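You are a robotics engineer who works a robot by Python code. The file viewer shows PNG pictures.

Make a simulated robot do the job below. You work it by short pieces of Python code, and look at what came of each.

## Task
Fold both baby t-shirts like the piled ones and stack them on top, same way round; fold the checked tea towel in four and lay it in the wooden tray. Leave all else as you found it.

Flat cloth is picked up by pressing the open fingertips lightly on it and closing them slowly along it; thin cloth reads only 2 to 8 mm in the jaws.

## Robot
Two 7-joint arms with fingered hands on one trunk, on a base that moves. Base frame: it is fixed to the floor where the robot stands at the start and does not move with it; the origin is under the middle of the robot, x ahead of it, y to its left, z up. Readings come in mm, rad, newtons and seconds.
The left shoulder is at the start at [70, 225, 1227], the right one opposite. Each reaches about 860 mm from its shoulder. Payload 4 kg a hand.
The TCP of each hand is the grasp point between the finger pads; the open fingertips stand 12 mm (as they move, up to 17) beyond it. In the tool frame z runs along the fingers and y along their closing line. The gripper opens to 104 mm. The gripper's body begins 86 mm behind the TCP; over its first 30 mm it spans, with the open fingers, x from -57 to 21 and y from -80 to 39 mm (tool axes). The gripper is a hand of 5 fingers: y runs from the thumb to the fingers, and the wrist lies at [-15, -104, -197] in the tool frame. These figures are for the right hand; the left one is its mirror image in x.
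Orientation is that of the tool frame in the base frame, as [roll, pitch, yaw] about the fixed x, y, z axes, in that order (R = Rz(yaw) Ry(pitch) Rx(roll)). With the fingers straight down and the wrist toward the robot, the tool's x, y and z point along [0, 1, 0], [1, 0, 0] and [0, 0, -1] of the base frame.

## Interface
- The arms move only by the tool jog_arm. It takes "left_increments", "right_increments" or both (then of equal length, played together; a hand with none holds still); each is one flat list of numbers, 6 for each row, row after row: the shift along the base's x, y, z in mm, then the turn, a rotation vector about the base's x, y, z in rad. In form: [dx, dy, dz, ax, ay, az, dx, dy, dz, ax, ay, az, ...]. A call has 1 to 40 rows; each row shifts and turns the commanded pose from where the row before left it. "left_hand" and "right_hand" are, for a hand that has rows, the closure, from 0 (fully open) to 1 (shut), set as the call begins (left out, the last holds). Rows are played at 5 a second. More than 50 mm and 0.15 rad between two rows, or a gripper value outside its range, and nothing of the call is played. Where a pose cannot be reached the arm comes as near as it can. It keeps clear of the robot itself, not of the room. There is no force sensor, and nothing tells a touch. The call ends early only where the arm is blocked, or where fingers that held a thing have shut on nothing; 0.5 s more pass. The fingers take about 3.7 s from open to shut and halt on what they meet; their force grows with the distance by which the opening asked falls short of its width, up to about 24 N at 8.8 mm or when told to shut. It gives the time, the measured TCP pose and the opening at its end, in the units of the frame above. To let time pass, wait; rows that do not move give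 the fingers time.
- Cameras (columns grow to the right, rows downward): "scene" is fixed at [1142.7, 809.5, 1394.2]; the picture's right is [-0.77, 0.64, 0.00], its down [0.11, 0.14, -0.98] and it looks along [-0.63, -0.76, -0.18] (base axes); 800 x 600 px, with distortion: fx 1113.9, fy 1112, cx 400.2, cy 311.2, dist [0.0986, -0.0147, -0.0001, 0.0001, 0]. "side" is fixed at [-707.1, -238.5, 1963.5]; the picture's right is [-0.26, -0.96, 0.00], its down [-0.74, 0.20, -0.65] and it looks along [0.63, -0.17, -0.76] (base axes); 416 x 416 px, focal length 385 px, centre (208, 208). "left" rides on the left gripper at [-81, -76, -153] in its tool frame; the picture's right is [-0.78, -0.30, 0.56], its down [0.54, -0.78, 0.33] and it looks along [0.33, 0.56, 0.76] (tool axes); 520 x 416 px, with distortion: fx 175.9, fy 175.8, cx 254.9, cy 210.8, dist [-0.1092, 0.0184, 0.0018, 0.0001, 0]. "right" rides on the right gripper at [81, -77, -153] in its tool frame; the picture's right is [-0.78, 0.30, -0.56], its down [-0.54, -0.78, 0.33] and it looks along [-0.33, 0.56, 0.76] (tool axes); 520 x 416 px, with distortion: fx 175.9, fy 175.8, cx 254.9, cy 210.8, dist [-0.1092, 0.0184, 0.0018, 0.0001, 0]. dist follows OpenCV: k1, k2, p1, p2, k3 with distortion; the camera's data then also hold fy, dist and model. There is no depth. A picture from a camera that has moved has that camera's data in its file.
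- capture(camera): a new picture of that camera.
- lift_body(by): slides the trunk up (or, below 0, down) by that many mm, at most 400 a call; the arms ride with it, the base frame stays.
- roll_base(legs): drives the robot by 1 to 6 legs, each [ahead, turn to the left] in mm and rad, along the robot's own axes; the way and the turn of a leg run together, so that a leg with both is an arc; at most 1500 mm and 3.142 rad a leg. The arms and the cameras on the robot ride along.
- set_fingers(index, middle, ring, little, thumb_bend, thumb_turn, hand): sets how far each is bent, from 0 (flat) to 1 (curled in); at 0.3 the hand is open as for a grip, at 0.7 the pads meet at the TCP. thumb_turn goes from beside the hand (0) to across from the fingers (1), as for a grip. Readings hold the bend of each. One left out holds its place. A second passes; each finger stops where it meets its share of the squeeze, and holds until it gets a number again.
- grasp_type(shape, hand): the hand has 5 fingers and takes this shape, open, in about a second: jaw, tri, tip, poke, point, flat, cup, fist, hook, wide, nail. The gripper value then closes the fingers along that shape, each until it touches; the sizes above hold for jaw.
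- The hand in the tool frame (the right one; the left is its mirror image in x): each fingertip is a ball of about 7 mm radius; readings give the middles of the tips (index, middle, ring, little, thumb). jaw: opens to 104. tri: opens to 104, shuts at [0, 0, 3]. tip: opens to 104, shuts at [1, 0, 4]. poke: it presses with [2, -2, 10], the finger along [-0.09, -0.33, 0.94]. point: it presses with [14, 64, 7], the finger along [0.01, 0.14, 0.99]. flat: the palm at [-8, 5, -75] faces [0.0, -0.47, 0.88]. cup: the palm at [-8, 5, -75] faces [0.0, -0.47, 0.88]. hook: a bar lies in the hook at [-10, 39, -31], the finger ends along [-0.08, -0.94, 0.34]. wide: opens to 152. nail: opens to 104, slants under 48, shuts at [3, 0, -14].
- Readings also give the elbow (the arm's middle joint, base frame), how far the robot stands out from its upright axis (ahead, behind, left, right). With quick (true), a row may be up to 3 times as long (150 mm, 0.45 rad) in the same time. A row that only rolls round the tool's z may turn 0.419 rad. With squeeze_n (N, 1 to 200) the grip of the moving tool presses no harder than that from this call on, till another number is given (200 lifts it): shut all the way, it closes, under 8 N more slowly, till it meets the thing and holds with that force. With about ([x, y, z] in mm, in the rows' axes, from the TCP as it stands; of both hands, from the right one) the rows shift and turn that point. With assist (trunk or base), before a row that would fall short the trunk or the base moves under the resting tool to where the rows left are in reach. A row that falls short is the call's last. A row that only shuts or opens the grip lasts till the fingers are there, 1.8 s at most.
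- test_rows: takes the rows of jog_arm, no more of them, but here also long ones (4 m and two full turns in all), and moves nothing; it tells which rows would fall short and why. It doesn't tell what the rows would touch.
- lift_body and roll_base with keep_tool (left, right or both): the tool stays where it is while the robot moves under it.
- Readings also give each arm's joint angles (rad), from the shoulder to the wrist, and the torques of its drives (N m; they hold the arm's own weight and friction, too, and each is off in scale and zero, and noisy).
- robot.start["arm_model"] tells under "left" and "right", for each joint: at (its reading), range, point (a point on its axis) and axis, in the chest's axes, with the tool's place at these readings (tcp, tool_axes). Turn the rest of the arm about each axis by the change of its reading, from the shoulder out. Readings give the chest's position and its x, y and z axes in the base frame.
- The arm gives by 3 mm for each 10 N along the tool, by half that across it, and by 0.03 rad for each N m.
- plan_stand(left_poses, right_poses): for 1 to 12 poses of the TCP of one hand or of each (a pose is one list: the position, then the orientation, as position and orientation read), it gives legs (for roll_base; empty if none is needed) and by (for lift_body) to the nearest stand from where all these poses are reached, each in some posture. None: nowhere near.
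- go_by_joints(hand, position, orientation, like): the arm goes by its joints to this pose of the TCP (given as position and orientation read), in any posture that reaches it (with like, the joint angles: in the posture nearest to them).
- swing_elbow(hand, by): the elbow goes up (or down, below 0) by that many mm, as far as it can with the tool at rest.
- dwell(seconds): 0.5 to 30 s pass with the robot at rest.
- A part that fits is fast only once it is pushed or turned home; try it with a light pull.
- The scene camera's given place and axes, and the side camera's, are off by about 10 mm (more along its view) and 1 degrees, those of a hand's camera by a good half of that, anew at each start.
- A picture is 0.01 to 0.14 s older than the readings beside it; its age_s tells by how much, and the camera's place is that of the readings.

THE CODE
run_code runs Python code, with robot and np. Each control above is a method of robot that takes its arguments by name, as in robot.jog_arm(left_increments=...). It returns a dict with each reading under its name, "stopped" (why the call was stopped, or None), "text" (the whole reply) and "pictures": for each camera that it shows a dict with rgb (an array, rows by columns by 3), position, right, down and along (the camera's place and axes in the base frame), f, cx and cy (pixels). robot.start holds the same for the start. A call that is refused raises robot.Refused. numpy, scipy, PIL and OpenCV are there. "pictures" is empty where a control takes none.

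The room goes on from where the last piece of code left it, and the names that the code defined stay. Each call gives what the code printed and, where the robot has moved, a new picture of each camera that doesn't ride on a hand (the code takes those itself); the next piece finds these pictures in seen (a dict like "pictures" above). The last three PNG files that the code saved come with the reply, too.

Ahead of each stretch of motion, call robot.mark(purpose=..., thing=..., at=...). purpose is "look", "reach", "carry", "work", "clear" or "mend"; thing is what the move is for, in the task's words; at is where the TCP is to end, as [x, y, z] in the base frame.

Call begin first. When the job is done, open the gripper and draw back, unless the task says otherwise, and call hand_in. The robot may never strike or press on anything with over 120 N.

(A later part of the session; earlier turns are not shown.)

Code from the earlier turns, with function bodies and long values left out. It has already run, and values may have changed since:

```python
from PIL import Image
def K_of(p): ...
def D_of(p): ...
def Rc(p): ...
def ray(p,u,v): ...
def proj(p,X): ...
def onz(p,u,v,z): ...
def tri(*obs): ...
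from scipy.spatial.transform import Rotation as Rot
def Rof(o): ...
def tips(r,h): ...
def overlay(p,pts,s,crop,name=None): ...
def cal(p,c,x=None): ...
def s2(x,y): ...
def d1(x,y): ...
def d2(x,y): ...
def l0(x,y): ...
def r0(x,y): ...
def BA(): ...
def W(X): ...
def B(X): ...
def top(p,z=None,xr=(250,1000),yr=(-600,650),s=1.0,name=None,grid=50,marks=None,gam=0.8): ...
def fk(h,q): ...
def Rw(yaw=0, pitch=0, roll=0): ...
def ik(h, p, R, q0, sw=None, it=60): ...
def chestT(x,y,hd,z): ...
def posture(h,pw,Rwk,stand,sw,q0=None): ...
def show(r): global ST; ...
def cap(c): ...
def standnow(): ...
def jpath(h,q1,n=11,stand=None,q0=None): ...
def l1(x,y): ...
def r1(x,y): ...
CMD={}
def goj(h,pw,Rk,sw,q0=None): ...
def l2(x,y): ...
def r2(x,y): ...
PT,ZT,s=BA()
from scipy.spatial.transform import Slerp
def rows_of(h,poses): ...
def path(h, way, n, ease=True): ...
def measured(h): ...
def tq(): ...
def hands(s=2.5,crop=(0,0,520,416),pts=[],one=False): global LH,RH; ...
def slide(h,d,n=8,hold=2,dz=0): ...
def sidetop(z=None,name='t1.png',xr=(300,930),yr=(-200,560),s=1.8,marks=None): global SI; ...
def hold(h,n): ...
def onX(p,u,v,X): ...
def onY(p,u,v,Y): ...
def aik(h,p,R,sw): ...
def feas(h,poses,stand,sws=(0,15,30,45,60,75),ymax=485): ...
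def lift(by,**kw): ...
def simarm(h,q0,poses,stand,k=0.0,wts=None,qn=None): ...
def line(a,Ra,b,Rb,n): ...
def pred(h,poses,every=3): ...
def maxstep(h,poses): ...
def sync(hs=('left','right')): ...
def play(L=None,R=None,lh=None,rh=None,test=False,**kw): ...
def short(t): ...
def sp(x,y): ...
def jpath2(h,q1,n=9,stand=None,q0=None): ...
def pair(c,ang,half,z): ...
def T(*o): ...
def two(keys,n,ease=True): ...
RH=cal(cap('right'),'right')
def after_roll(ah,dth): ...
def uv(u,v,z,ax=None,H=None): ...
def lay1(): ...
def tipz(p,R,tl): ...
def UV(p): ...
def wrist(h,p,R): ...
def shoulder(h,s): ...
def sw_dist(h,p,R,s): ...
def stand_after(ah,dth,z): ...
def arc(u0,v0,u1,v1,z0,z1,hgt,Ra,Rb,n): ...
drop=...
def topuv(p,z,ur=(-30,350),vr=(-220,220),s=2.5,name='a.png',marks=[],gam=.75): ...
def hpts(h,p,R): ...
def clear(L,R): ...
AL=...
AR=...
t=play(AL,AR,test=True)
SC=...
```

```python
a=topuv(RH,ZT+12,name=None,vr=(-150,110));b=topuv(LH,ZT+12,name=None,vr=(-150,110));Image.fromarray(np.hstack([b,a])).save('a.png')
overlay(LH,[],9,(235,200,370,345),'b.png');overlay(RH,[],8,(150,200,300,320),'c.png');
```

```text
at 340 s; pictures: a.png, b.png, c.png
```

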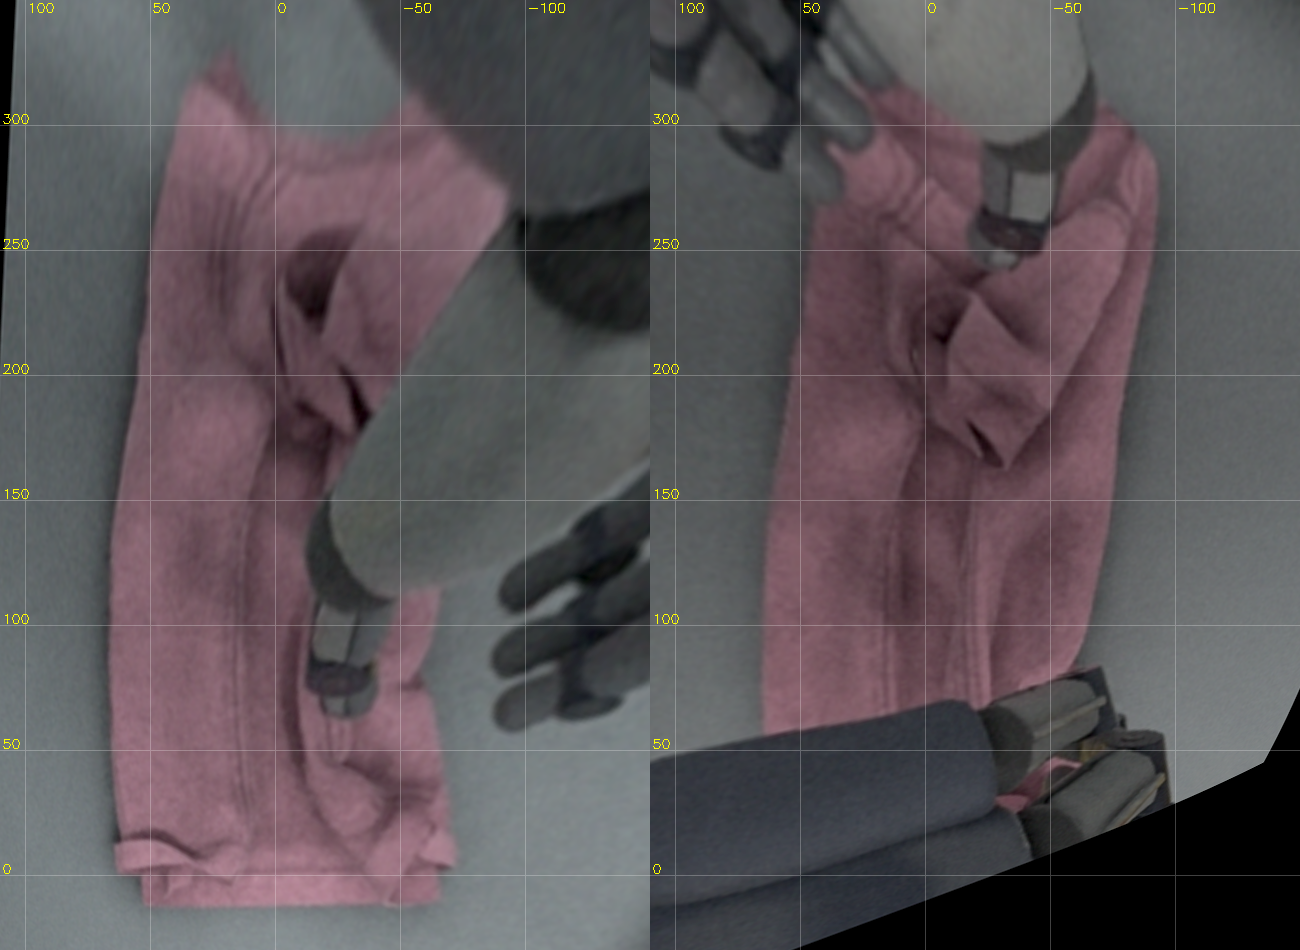

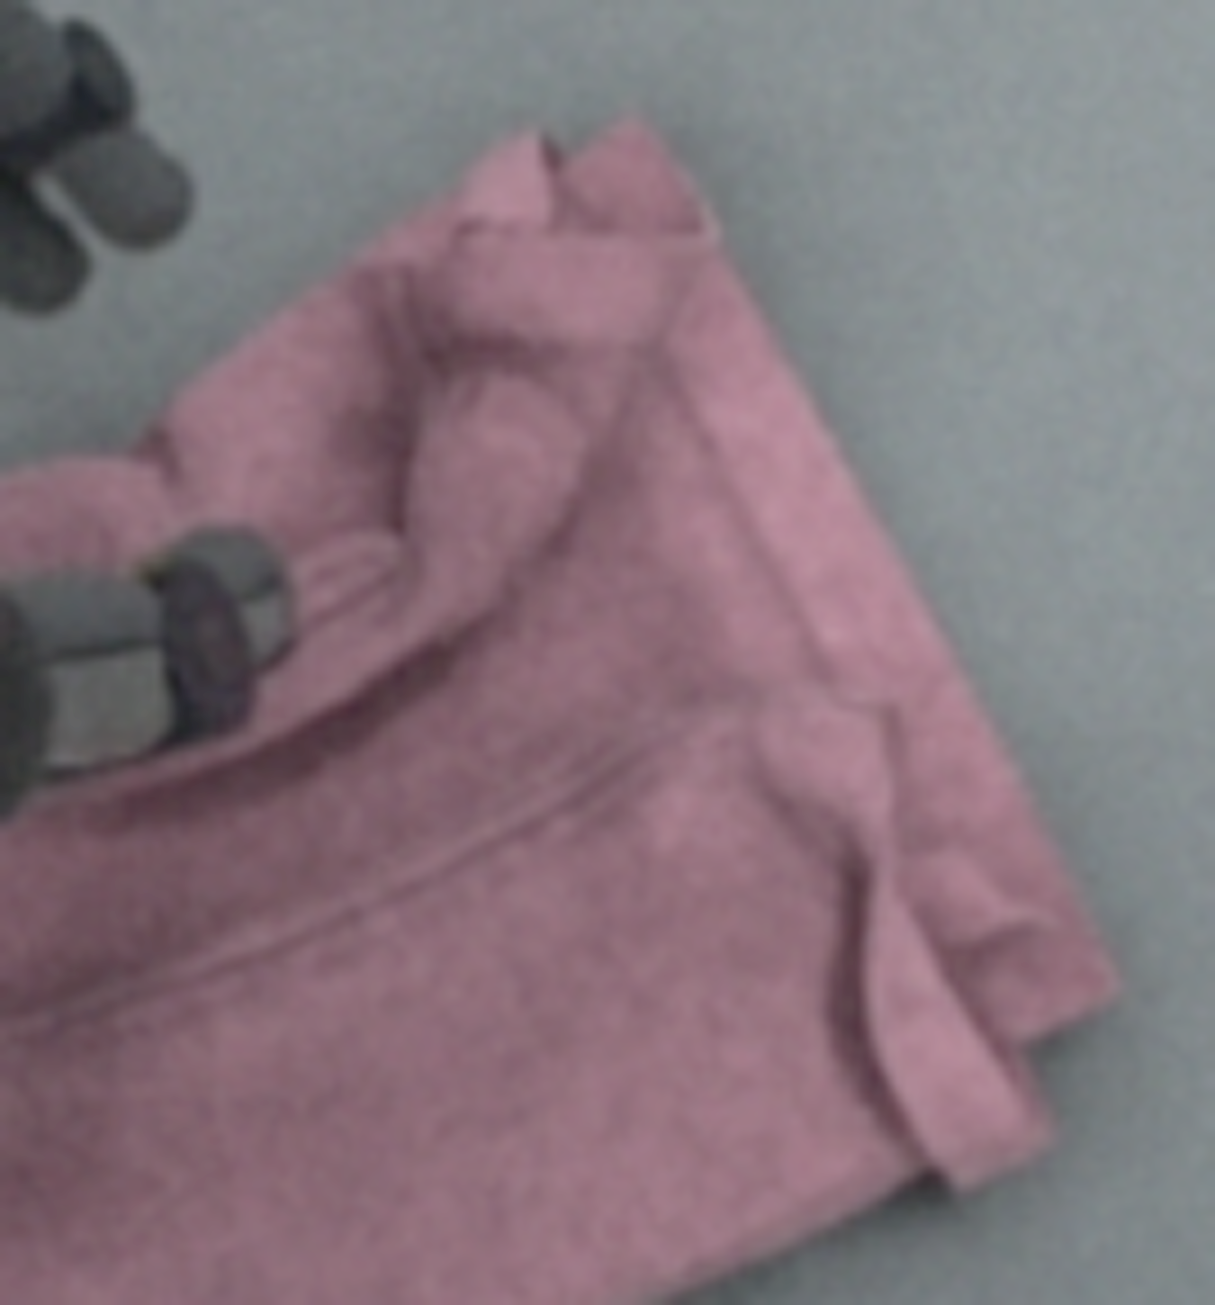

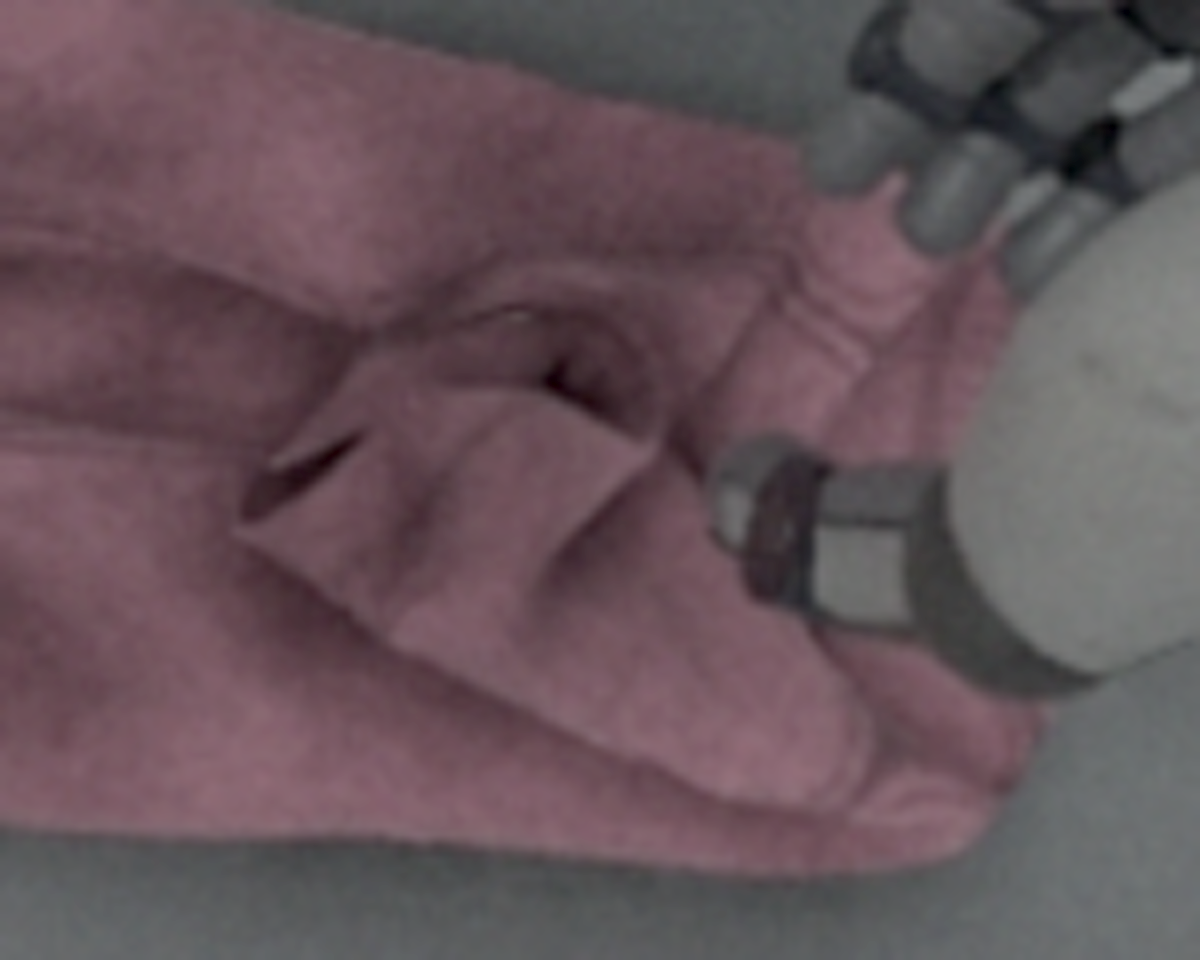

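```python
for a,b in [((430+650/9,345+380/9),(150+650/8,200+450/8)),((430+650/9,345+380/9),(150+520/8,200+390/8)),((430+780/9,345+525/9),(150+240/8,200+525/8)),((430+500/9,345+450/9),(150+620/8,200+340/8))]:
    X,e=T((SC,a[0]-.5,a[1]-.5),(RH,b[0]-.5,b[1]-.5));print(X,UV(X),e)
```

```text
[725.6 180.4 831.5] [213.2 -31.2] [5.1, 5.1]
[704.7 177.9 835.6] [194.7 -21.1] [2.0, 2.0]
[685.  148.2 809.1] [161.5 -34. ] [0.3, 0.3]
[716.1 206.5 814.3] [220.6  -4.4] [1.3, 1.3]
at 340 s; pictures: none, as the robot has not moved
```

```python
RLb=Rw(-54,-10,-4);RRb=Rw(112,0,6)
AL=path('left',[(uv(15,-60,842),Rw(-54,-6,-4)),(uv(8,-63,817),RLb)],7)
AR=path('right',[(uv(203,-22,850),Rw(110,0,6)),(uv(200,-22,816),RRb)],7)
sv=dict(CMD);CMD['left']=AL[-1];CMD['right']=AR[-1]
BL=path('left',[(uv(8,-36,816),RLb),(uv(8,-10,809),RLb),(uv(8,6,808),RLb)],9,ease=False);BR=slide('right',8,7,2);CMD.update(sv)
print(clear(AL+BL,AR+BR));pred('left',AL+BL,4);pred('right',AR+BR,8)
t=play(AL+BL,AR+BR,test=True)
if 'every row is in reach' in t:
    robot.mark(purpose='work',thing='pink baby t-shirt',at=B(uv(205,26,815)).tolist())
    r=play(AL,AR,0.68,0.68)
    r=play(BL,BR,0.68,1.0)
    hands(3.5,(130,130,430,370))
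```

```text
[53. 47. 41. 37. 34. 33. 32. 36. 40. 44. 48. 53. 59. 64. 70. 76.]
    left 3 [581.  43. 843.] E [ 396.  395. 1071.] [ 0.85  0.1  -1.5   1.54  0.83 -0.99  0.17]
    left 7 [572.  42. 817.] E [ 397.  380. 1066.] [ 0.83  0.05 -1.53  1.46  0.83 -1.01  0.17]
    left 11 [554.  67. 813.] E [ 383.  407. 1063.] [ 0.82  0.14 -1.54  1.56  0.81 -1.01  0.19]
    left 15 [537.  92. 808.] E [ 367.  432. 1062.] [ 0.8   0.23 -1.55  1.65  0.79 -1.    0.19]
    right 7 [709. 181. 816.] E [ 590. -130. 1100.] [ 0.91  0.36 -1.21  0.98  1.67 -1.12 -1.23]
    right 15 [707. 188. 816.] E [ 590. -126. 1100.] [ 0.91  0.34 -1.21  0.98  1.66 -1.12 -1.22]
every row is in reach
left fingertips at the last pose, as now bent (base frame): [[-339.0, -432.0, 801.0], [-342.0, -449.0, 800.0], [-345.0, -466.0, 803.0], [-352.0, -480.0, 813.0], [-293.0, -446.0, 810.0]]
right fingertips at the last pose, as now bent (base frame): [[-348.0, -633.0, 813.0], [-355.0, -649.0, 811.0], [-362.0, -664.0, 813.0], [-366.0, -680.0, 824.0], [-396.0, -619.0, 813.0]]
t 341.8 stopped None
left W [575.6  35.9 818.2] yaw/pitch/roll [-54.   -9.8  -4.1] open 34.0 elbow [ 401.  374. 1068.] q [ 0.84  0.04 -1.54  1.44  0.83 -1.01  0.18]
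right W [709.7 180.1 815.5] yaw/pitch/roll [112.    0.2   6.3] open 34.0 elbow [ 589. -130. 1098.] q [ 0.9   0.35 -1.19  0.97  1.66 -1.13 -1.24]
chest [ 176.7   63.6 1288.1] 19.8 base [179.7  63.6] 19.8
left err [-0.9  0.1  1.2] [-0.2 -0.   0. ] tipsW z [810.5 809.9 812.4 822.7 819.8]
right err [ 0.2 -0.2 -0.5] [ 0.1  0.4 -0. ] tipsW z [812.3 810.  812.4 823.1 812.3]
t 344.1 stopped None
left W [536.6  91.8 809. ] yaw/pitch/roll [-54.   -9.8  -4.1] open 34.0 elbow [ 369.  434. 1065.] q [ 0.82  0.24 -1.57  1.66  0.8  -0.99  0.21]
right W [707.7 187.8 815.6] yaw/pitch/roll [111.9   0.1   6.3] open 0.0 elbow [ 589. -124. 1097.] q [ 0.9   0.34 -1.19  0.97  1.65 -1.13 -1.22]
chest [ 176.9   63.4 1287.8] 19.8 base [179.7  63.6] 19.8
left err [-0.  -0.3  1. ] [-0.2 -0.   0. ] tipsW z [801.3 800.7 803.2 813.5 810.6]
right err [ 1.2  0.2 -0.4] [-0.   0.3 -0.1] tipsW z [811.9 808.8 812.8 822.4 812.7]
at 344 s; pictures: scene, side, left.png, right.png
```

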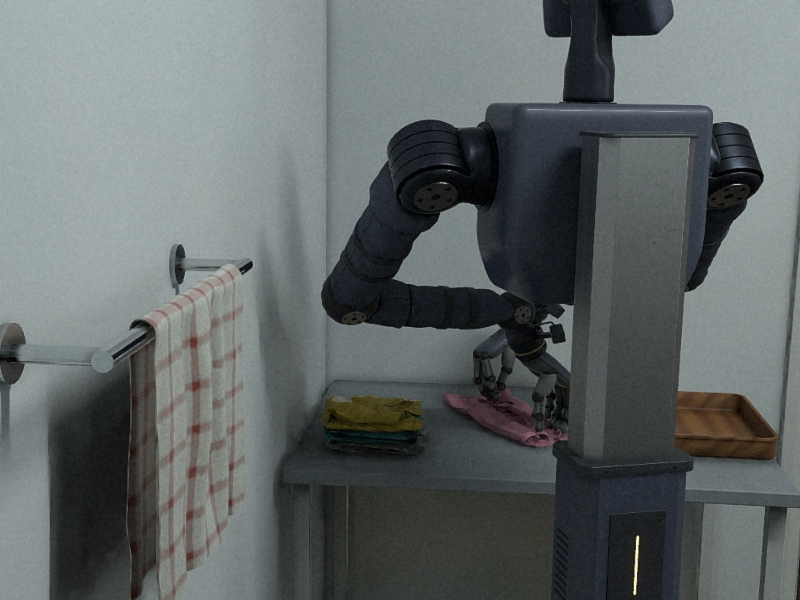

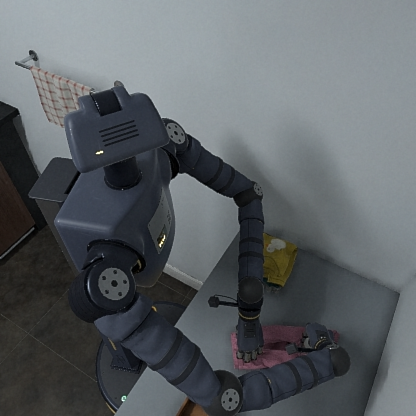

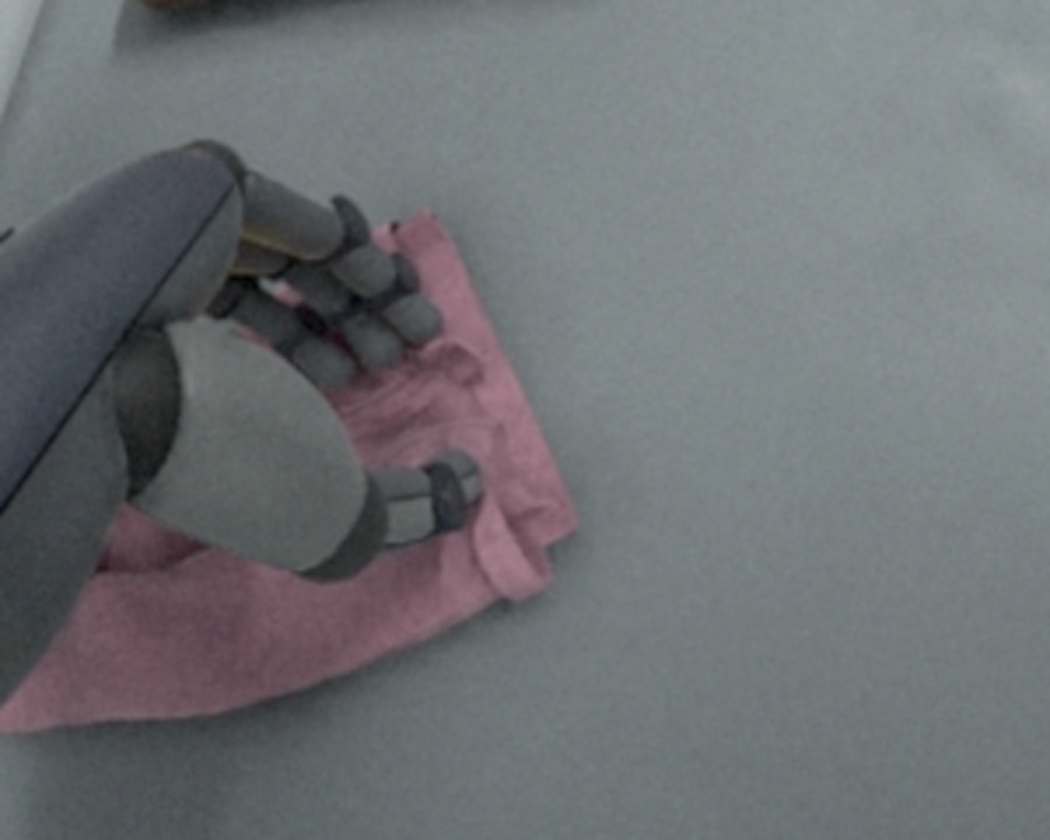

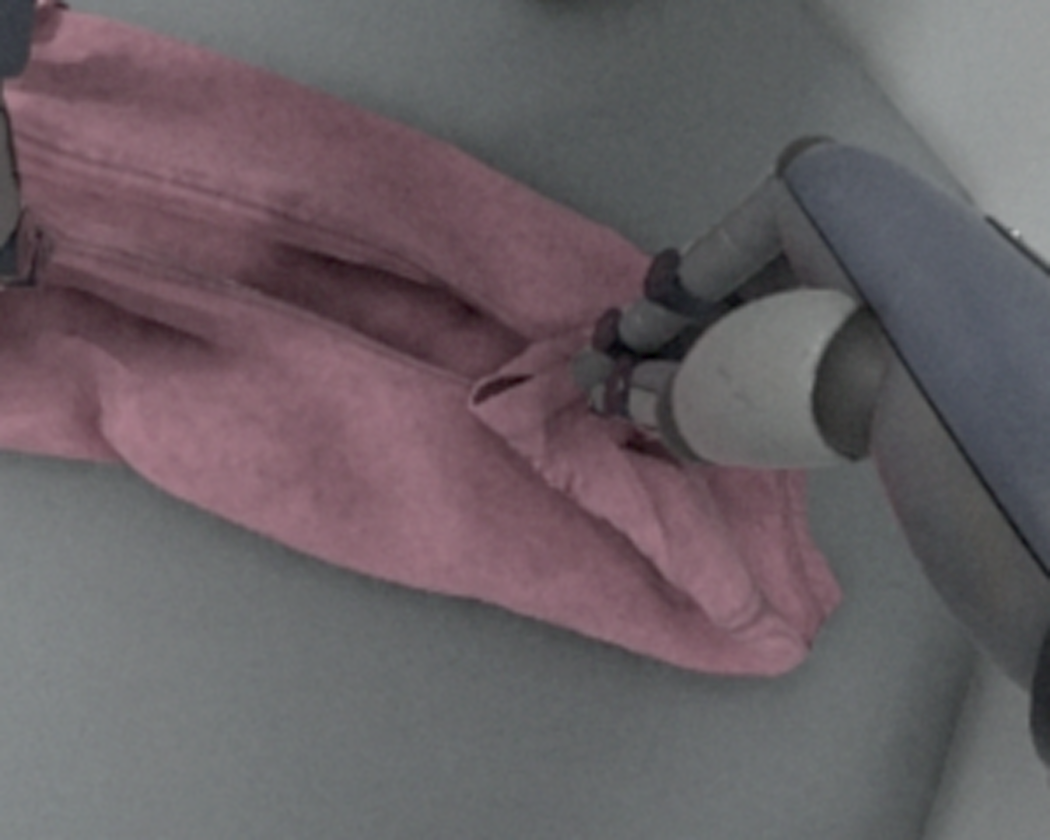

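```python
AR=path('right',[(uv(203,4,823),Rw(112,-3,6)),(uv(206,26,816),Rw(112,-6,6))],6)
print(clear([CMD['left']]*6,AR))
t=play(None,AR,test=True)
if 'every row is in reach' in t:
    r=play(None,AR,None,1.0)
    hands(3.5,(130,130,430,370));topuv(RH,ZT+12,name='c.png',vr=(-150,110))
```

```text
[72. 68. 62. 57. 52. 49.]
every row is in reach
right fingertips at the last pose, as now bent (base frame): [[-330.0, -635.0, 813.0], [-334.0, -654.0, 809.0], [-345.0, -666.0, 813.0], [-349.0, -682.0, 823.0], [-336.0, -642.0, 813.0]]
t 345.9 stopped None
left W [535.8  92.1 809. ] yaw/pitch/roll [-54.   -9.8  -4.1] open 34.0 elbow [ 369.  434. 1065.] q [ 0.81  0.24 -1.57  1.66  0.79 -0.99  0.21]
right W [687.7 223.2 815.4] yaw/pitch/roll [111.8  -5.9   5.9] open 0.0 elbow [ 592.  -94. 1105.] q [ 0.95  0.25 -1.3   0.99  1.55 -1.09 -1.04]
chest [ 176.7   63.7 1288.6] 19.8 base [179.7  63.6] 19.8
left err [-0.8  0.   1. ] [-0.2 -0.   0. ] tipsW z [801.3 800.7 803.2 813.5 810.6]
right err [ 1.1  0.3 -0.6] [ 0.1 -0.1 -0.2] tipsW z [811.6 807.3 812.8 822.3 812.4]
at 346 s; pictures: scene, side, left.png, right.png, c.png
```

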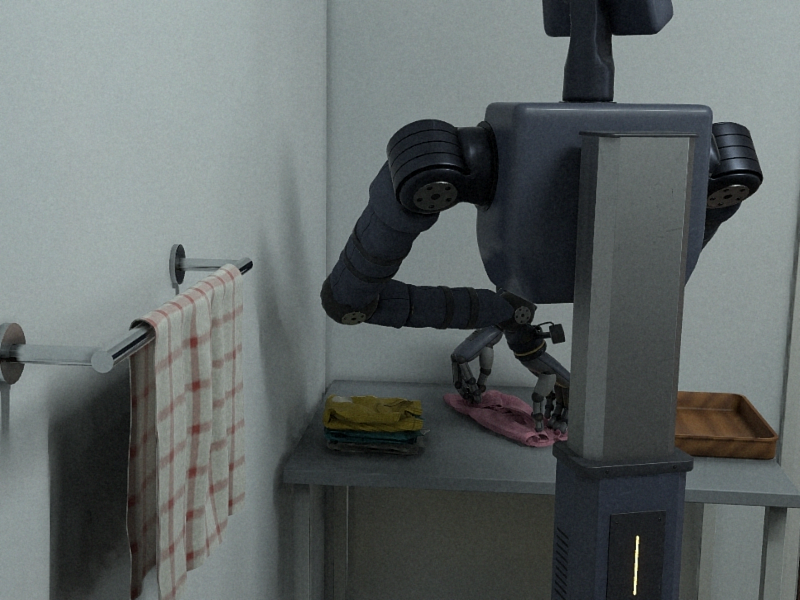

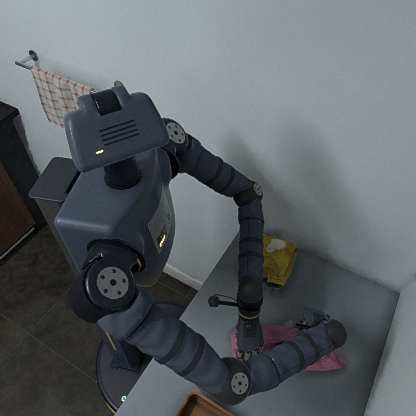

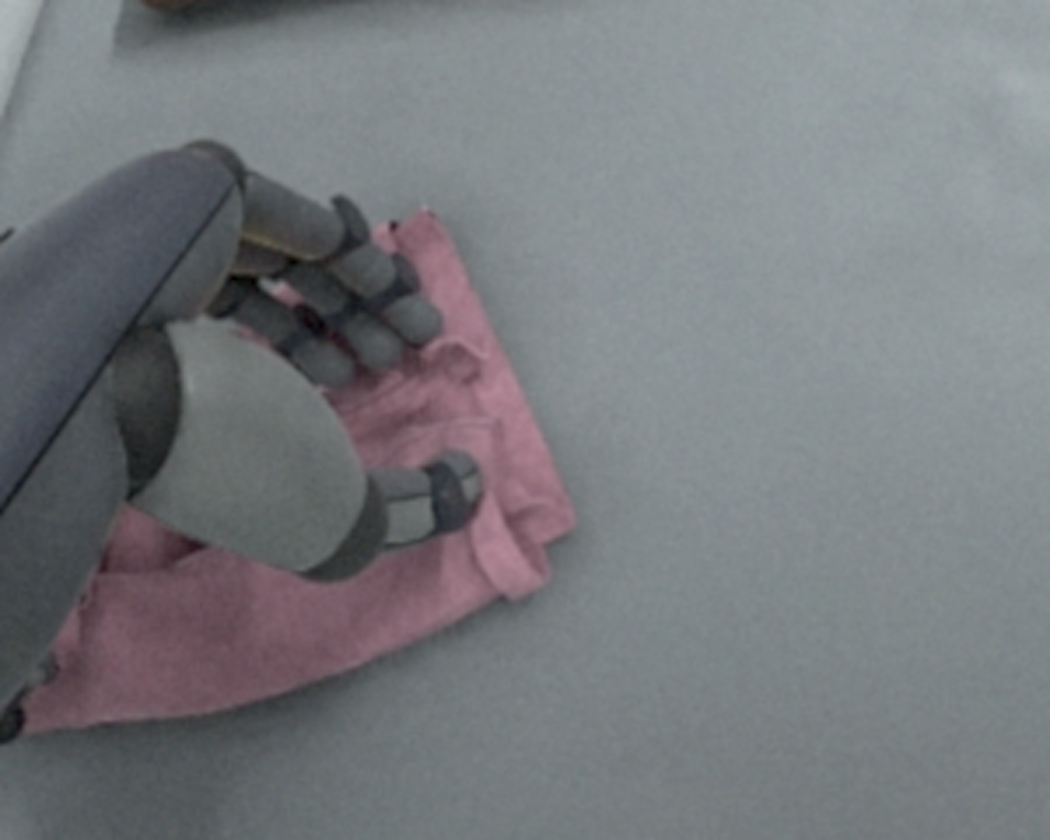

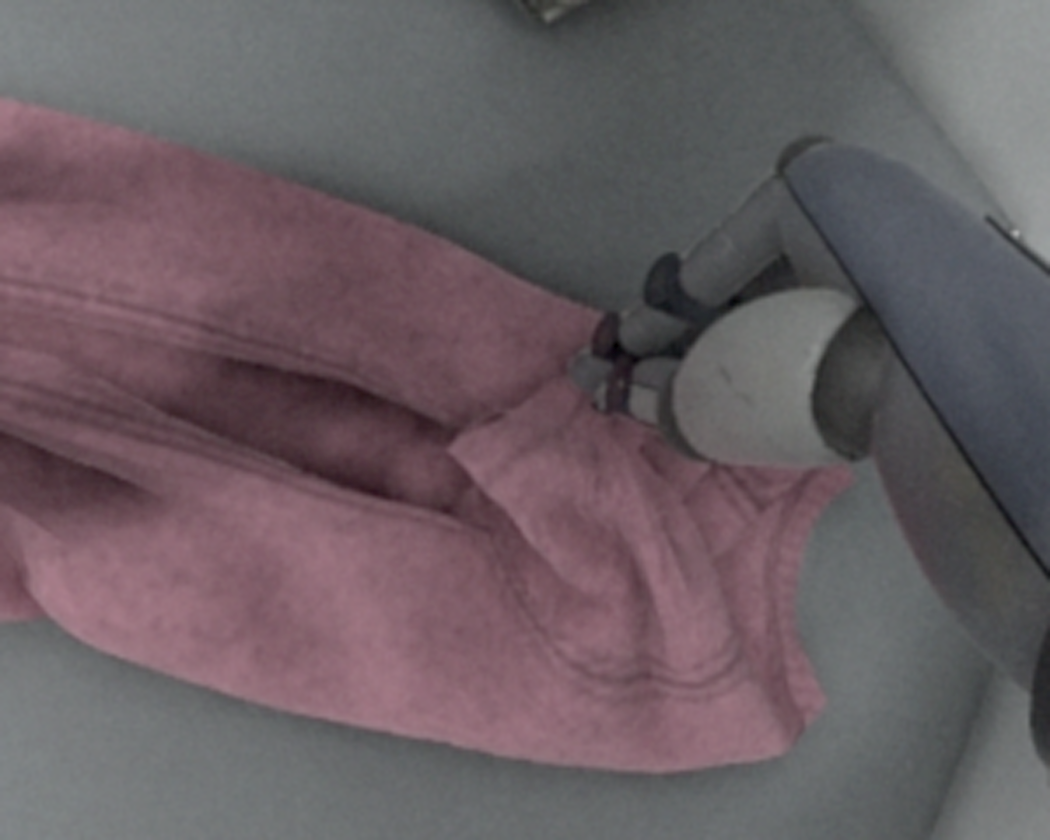

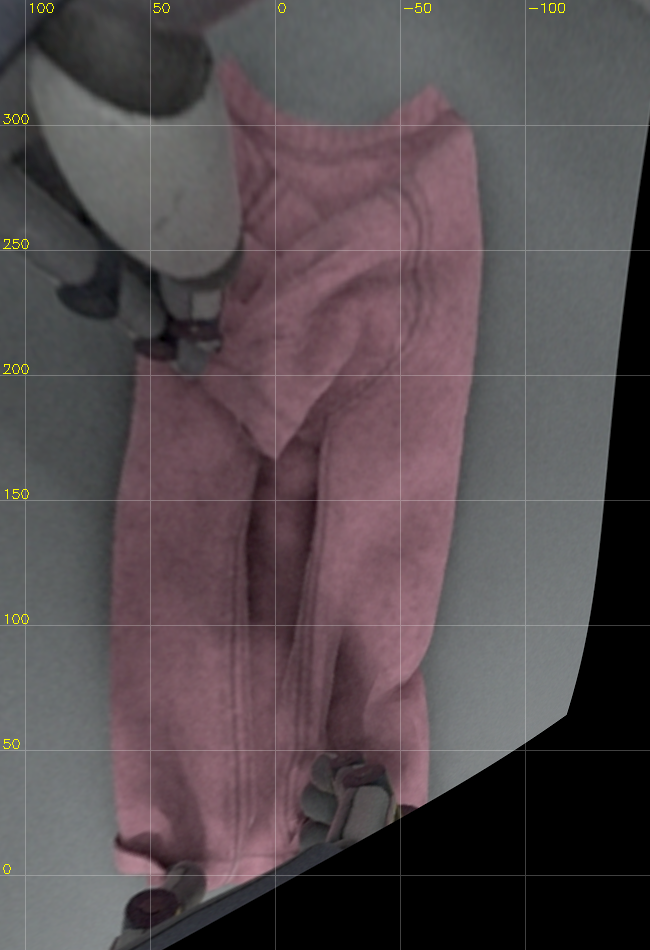

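```python
RLs=Rw(18,6,-20);RRs=Rw(42,6,20)
pl=uv(309,24,796.3);pr=uv(298,-63,796.3)
A0L=path('left',[(uv(8,8,822),Rw(-54,-8,-4)),(uv(12,14,850),Rw(-50,-4,-5))],6,ease=False)
A0R=path('right',[(uv(206,30,815),Rw(112,-4,6),4),(uv(207,31,822),Rw(112,-3,6),6)],6,ease=False)
sv=dict(CMD);CMD['left']=A0L[-1];CMD['right']=A0R[-1]
A1L=path('left',[(uv(40,45,885),Rw(-32,2,-10),4),(uv(130,70,895),Rw(-5,6,-16),9),(uv(255,50,875),Rw(14,6,-20),14),(pl+[0,0,35],RLs,18)],18)
A1R=path('right',[(uv(215,5,865),Rw(100,0,8),4),(uv(245,-65,885),Rw(70,4,15),9),(uv(285,-75,868),Rw(48,6,19),14),(pr+[0,0,35],RRs,18)],18)
CMD.update(sv)
print(maxstep('left',A0L+A1L),maxstep('right',A0R+A1R),clear(A0L+A1L,A0R+A1R));pred('left',A0L+A1L,3);pred('right',A0R+A1R,6)
t=play(A0L+A1L,A0R+A1R,test=True)
```

```text
(np.float64(34.8), np.float64(0.12)) (np.float64(22.2), np.float64(0.134)) [ 47.  45.  44.  44.  45.  47.  46.  47.  50.  58.  70.  86. 100. 106. 113. 113. 108. 102.  87.  70.  56.  44.  34.  26.]
    left 2 [535.  95. 830.] E [ 362.  448. 1068.] [ 0.82  0.29 -1.54  1.74  0.78 -0.98  0.24]
    left 5 [535. 101. 850.] E [ 352.  463. 1070.] [ 0.81  0.34 -1.5   1.82  0.75 -0.98  0.3 ]
    left 8 [537. 122. 873.] E [ 326.  486. 1068.] [ 0.76  0.44 -1.43  1.94  0.66 -0.98  0.46]
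    left 11 [548. 160. 889.] E [ 284.  509. 1062.] [ 0.66  0.56 -1.31  2.03  0.52 -0.97  0.69]
    left 14 [599. 215. 895.] E [ 262.  512. 1055.] [ 0.58  0.59 -1.15  1.98  0.39 -0.95  0.92]
    left 17 [684. 261. 883.] E [ 291.  491. 1050.] [ 0.62  0.48 -1.06  1.71  0.38 -0.89  1.01]
    left 20 [743. 277. 859.] E [ 325.  459. 1047.] [ 0.67  0.35 -1.03  1.43  0.34 -0.82  1.04]
    left 23 [772. 281. 831.] E [ 345.  435. 1046.] [ 0.69  0.26 -1.03  1.22  0.31 -0.72  1.04]
    right 5 [685. 228. 822.] E [ 591.  -99. 1103.] [ 0.94  0.27 -1.27  1.    1.58 -1.09 -1.07]
    right 11 [720. 200. 873.] E [ 597. -159. 1114.] [ 0.94  0.45 -1.19  1.2   1.59 -1.   -0.74]
    right 17 [804. 181. 875.] E [ 590. -188. 1110.] [ 0.89  0.53 -1.13  1.17  1.46 -0.69 -0.2 ]
    right 23 [813. 203. 831.] E [ 581. -163. 1091.] [ 0.84  0.44 -1.16  1.06  1.28 -0.52  0.07]
every row is in reach
left fingertips at the last pose, as now bent (base frame): [[-371.0, -759.0, 833.0], [-357.0, -767.0, 827.0], [-342.0, -775.0, 825.0], [-326.0, -785.0, 831.0], [-343.0, -719.0, 827.0]]
right fingertips at the last pose, as now bent (base frame): [[-430.0, -717.0, 830.0], [-448.0, -722.0, 822.0], [-463.0, -715.0, 822.0], [-483.0, -715.0, 828.0], [-439.0, -716.0, 829.0]]
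at 346 s; pictures: scene, side
```

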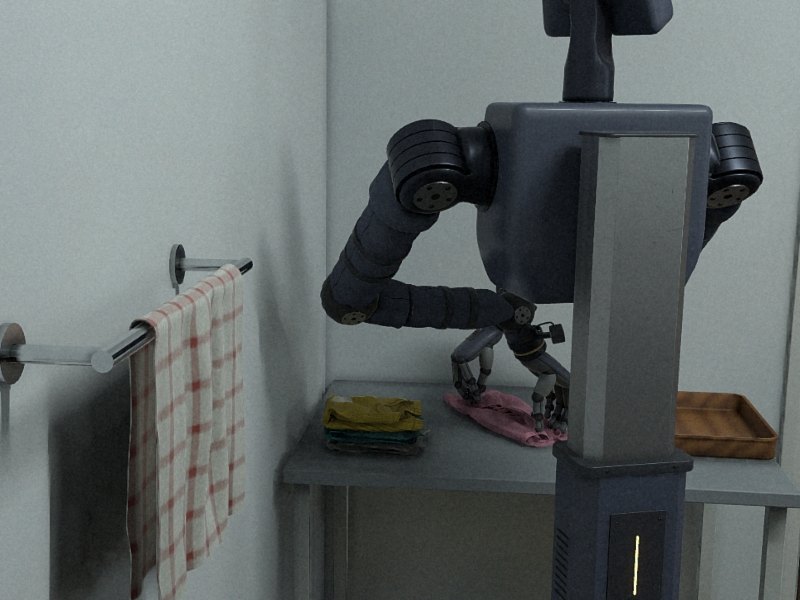

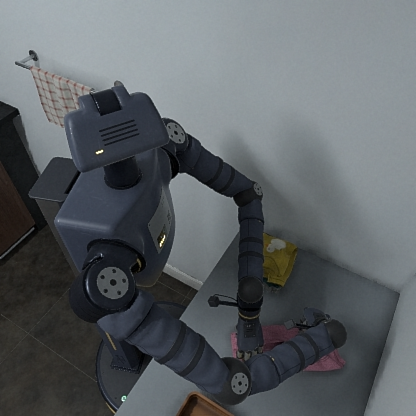

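```python
def arcu(p0,p1,hgt,Ra,Rb,n):
    o=[];sl=Slerp([0,1],Rot.from_matrix([Ra,Rb]));p0=np.array(p0,float);p1=np.array(p1,float)
    for i in range(1,n+1):
        t=i/n;t=.5*t+.5*(3*t*t-2*t**3);th=np.pi*t
        f=.6*(1-np.cos(th))/2+.4*t
        p=p0+(p1-p0)*f;p[2]=p0[2]+(p1[2]-p0[2])*t+hgt*np.sin(th);o.append((p,sl(t).as_matrix()))
    return o
FL=arcu(uv(291,26,797),uv(8,43,818),118,RLs,Rw(23,14,-20),18);FR=arcu(uv(280,-65,797),uv(8,-43,818),118,RRs,Rw(47,14,20),18)
print(clear(FL,FR))
s0=standnow()
q0=simarm('left',ST['left_joint angles'],A0L,s0)[-1][0]
for sw in (15,22,30):
    q,e,E,_,_=posture('left',*A0L[-1],s0,sw,q0);print('sw',sw,E.round(0),q.round(2))
    o=simarm('left',q,A1L+[(pl,RLs)]+FL,s0)
    print('   ',[tuple(x[1].round(0).astype(int).tolist()) for x in o[::4]+[o[-1]]],o[-1][0].round(2),np.min([x[0][1] for x in o]).round(2))
o=simarm('right',ST['right_joint angles'],A0R+A1R+FR,s0);print([tuple(x[1].round(0).astype(int).tolist()) for x in o[24::4]+[o[-1]]],o[-1][0].round(2))
```

```text
[31. 31. 31. 31. 32. 32. 32. 32. 32. 33. 33. 33. 33. 33. 34. 34. 34. 35.]
sw 15 [209. 249. 965.] [ 0.02 -0.16 -0.57  1.82  0.28 -1.5  -0.59]
    [(205, 248, 964), (180, 239, 964), (197, 221, 969), (281, 225, 988), (324, 241, 1004), (303, 225, 997), (260, 174, 998), (170, 116, 1014), (76, 101, 1040), (52, 104, 1048), (52, 104, 1048)] [-0.69 -0.43 -0.38  1.91 -0.38 -0.43  0.18] -0.54
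sw 22 [217. 277. 963.] [ 0.07 -0.08 -0.64  1.82  0.35 -1.47 -0.5 ]
    [(212, 277, 962), (182, 272, 960), (193, 253, 963), (276, 249, 981), (319, 259, 999), (299, 244, 991), (256, 199, 987), (167, 145, 996), (72, 127, 1023), (47, 123, 1035), (47, 123, 1035)] [-0.65 -0.36 -0.43  1.91 -0.48 -0.46  0.35] -0.43
sw 30 [228. 309. 964.] [ 0.14  0.   -0.73  1.82  0.42 -1.43 -0.39]
    [(222, 309, 963), (189, 309, 959), (192, 291, 959), (271, 279, 976), (316, 282, 994), (295, 267, 986), (253, 230, 977), (166, 181, 980), (71, 160, 1004), (44, 151, 1020), (44, 151, 1020)] [-0.61 -0.27 -0.49  1.91 -0.59 -0.51  0.54] -0.32
[(570, -178, 1081), (565, -241, 1102), (529, -317, 1121), (474, -367, 1127), (435, -374, 1106), (430, -373, 1101)] [ 0.05  1.01 -0.94  1.99  0.28 -0.24  0.81]
at 346 s; pictures: none, as the robot has not moved
```

```python
for sw in (45,52,58,64):
    q,e,E,_,_=posture('left',*A0L[-1],s0,sw,q0);print('sw',sw,E.round(0),q.round(2))
    o=simarm('left',q,A1L+[(pl,RLs)]+FL,s0)
    print('   ',[tuple(x[1].round(0).astype(int).tolist()) for x in o[::4]+[o[-1]]],o[-1][0].round(2),np.min([x[0][1] for x in o]).round(2),np.max([x[1][1] for x in o]).round(0))
```

```text
sw 45 [255. 364. 977.] [ 0.29  0.14 -0.91  1.82  0.53 -1.33 -0.2 ]
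    [(249, 366, 976), (209, 377, 970), (198, 363, 966), (268, 338, 977), (313, 328, 994), (293, 315, 984), (253, 293, 970), (175, 254, 961), (83, 231, 976), (50, 219, 990), (50, 219, 990)] [-0.48 -0.07 -0.65  1.91 -0.72 -0.67  0.9 ] -0.11 377.0
sw 52 [269. 387. 987.] [ 0.37  0.2  -1.    1.82  0.58 -1.28 -0.11]
    [(263, 390, 986), (221, 406, 981), (204, 396, 975), (270, 366, 982), (314, 350, 998), (295, 338, 987), (257, 323, 972), (184, 289, 959), (95, 267, 967), (61, 255, 978), (61, 255, 978)] [-0.4   0.02 -0.75  1.91 -0.75 -0.76  1.06] -0.01 407.0
sw 58 [283. 405. 998.] [ 0.44  0.24 -1.08  1.82  0.62 -1.23 -0.04]
    [(277, 409, 997), (234, 429, 992), (212, 423, 986), (273, 390, 989), (317, 369, 1003), (297, 358, 991), (261, 349, 976), (193, 319, 960), (109, 297, 963), (75, 286, 971), (75, 286, 971)] [-0.32  0.1  -0.84  1.91 -0.76 -0.84  1.17] 0.04 432.0
sw 64 [ 297.  421. 1011.] [ 0.51  0.27 -1.17  1.82  0.65 -1.18  0.03]
    [(291, 426, 1010), (247, 450, 1006), (221, 447, 998), (278, 413, 999), (320, 387, 1010), (301, 377, 997), (267, 374, 983), (205, 348, 964), (126, 326, 962), (93, 315, 967), (93, 315, 967)] [-0.23  0.17 -0.94  1.91 -0.75 -0.92  1.28] 0.09 454.0
at 346 s; pictures: none, as the robot has not moved
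```

```python
robot.mark(purpose='clear',thing='pink baby t-shirt',at=B(A0R[-1][0]).tolist())
r=play(A0L,A0R,0.6,0.72)
r=robot.swing_elbow(hand='left',by=-55);show(r)
A1L=path('left',[(uv(40,45,885),Rw(-32,2,-10),4),(uv(130,70,895),Rw(-5,6,-16),9),(uv(255,50,875),Rw(14,6,-20),14),(pl+[0,0,40],RLs,18)],18)
A1R=path('right',[(uv(215,12,865),Rw(100,0,8),4),(uv(245,-65,885),Rw(70,4,15),9),(uv(285,-75,868),Rw(48,6,19),14),(pr+[0,0,40],RRs,18)],18)
o=simarm('left',ST['left_joint angles'],A1L,standnow());my=max(x[1][1] for x in o);print(my)
t=play(A1L,A1R,test=True)
if 'every row is in reach' in t and my<478:
    robot.mark(purpose='reach',thing='pink baby t-shirt',at=B(pl).tolist())
    r=play(A1L,A1R,0.6,0.6)
    hands(3.5,(130,130,430,370),drop('left',790)+drop('right',790))
    a=topuv(RH,ZT+12,name=None,vr=(-150,110));b=topuv(LH,ZT+12,name=None,vr=(-150,110));Image.fromarray(np.hstack([b,a])).save('a.png')
```

```text
t 347.4 stopped None
left W [534.9 101.3 850.5] yaw/pitch/roll [-49.9  -4.   -4.9] open 40.5 elbow [ 351.  463. 1069.] q [ 0.8   0.34 -1.5   1.83  0.75 -0.98  0.3 ]
right W [684.9 227.9 822.1] yaw/pitch/roll [111.9  -2.9   6. ] open 29.8 elbow [ 591.  -98. 1103.] q [ 0.94  0.26 -1.26  1.    1.58 -1.09 -1.07]
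chest [ 176.7   63.3 1288.6] 19.8 base [179.7  63.6] 19.8
left err [-0.4  0.4  0.5] [ 0.1 -0.1  0.1] tipsW z [845.7 843.5 846.4 856.8 849.3]
right err [0.3 0.3 0.1] [ 0.1  0.1 -0.1] tipsW z [817.8 816.  817.8 829.5 820.6]
t 348.5 stopped None
left W [534.5 101.2 850.4] yaw/pitch/roll [-50.   -4.   -4.9] open 40.5 elbow [ 300.  425. 1014.] q [ 0.53  0.28 -1.19  1.82  0.66 -1.17  0.05]
right W [684.9 227.5 822. ] yaw/pitch/roll [111.9  -3.    6. ] open 29.8 elbow [ 591.  -98. 1103.] q [ 0.94  0.26 -1.26  1.    1.58 -1.09 -1.07]
chest [ 176.4   63.3 1288.9] 19.8 base [179.7  63.6] 19.8
458.591160303975
every row is in reach
left fingertips at the last pose, as now bent (base frame): [[-373.0, -763.0, 838.0], [-359.0, -771.0, 832.0], [-343.0, -779.0, 830.0], [-328.0, -789.0, 837.0], [-341.0, -715.0, 831.0]]
right fingertips at the last pose, as now bent (base frame): [[-432.0, -737.0, 837.0], [-448.0, -738.0, 831.0], [-466.0, -737.0, 829.0], [-484.0, -737.0, 836.0], [-436.0, -693.0, 831.0]]
t 352.6 stopped None
left W [771.7 281.  836.7] yaw/pitch/roll [ 18.    5.9 -20. ] open 40.5 elbow [ 326.  385. 1012.] q [ 0.53  0.12 -0.67  1.24  0.24 -0.81  0.71]
right W [814.  203.3 836.4] yaw/pitch/roll [41.9  6.1 19.9] open 41.6 elbow [ 582. -165. 1093.] q [ 0.85  0.45 -1.16  1.08  1.26 -0.53  0.1 ]
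chest [ 176.9   63.4 1288.3] 19.8 base [179.7  63.6] 19.8
left err [-0.2  0.2  0.4] [-0.   0.1  0. ] tipsW z [838.4 831.9 830.3 836.6 830.7]
right err [ 0.9 -0.1  0.1] [-0.  -0.2 -0.1] tipsW z [838.  832.  830.  837.8 829.7]
at 353 s; pictures: scene, side, left.png, right.png, a.png
```

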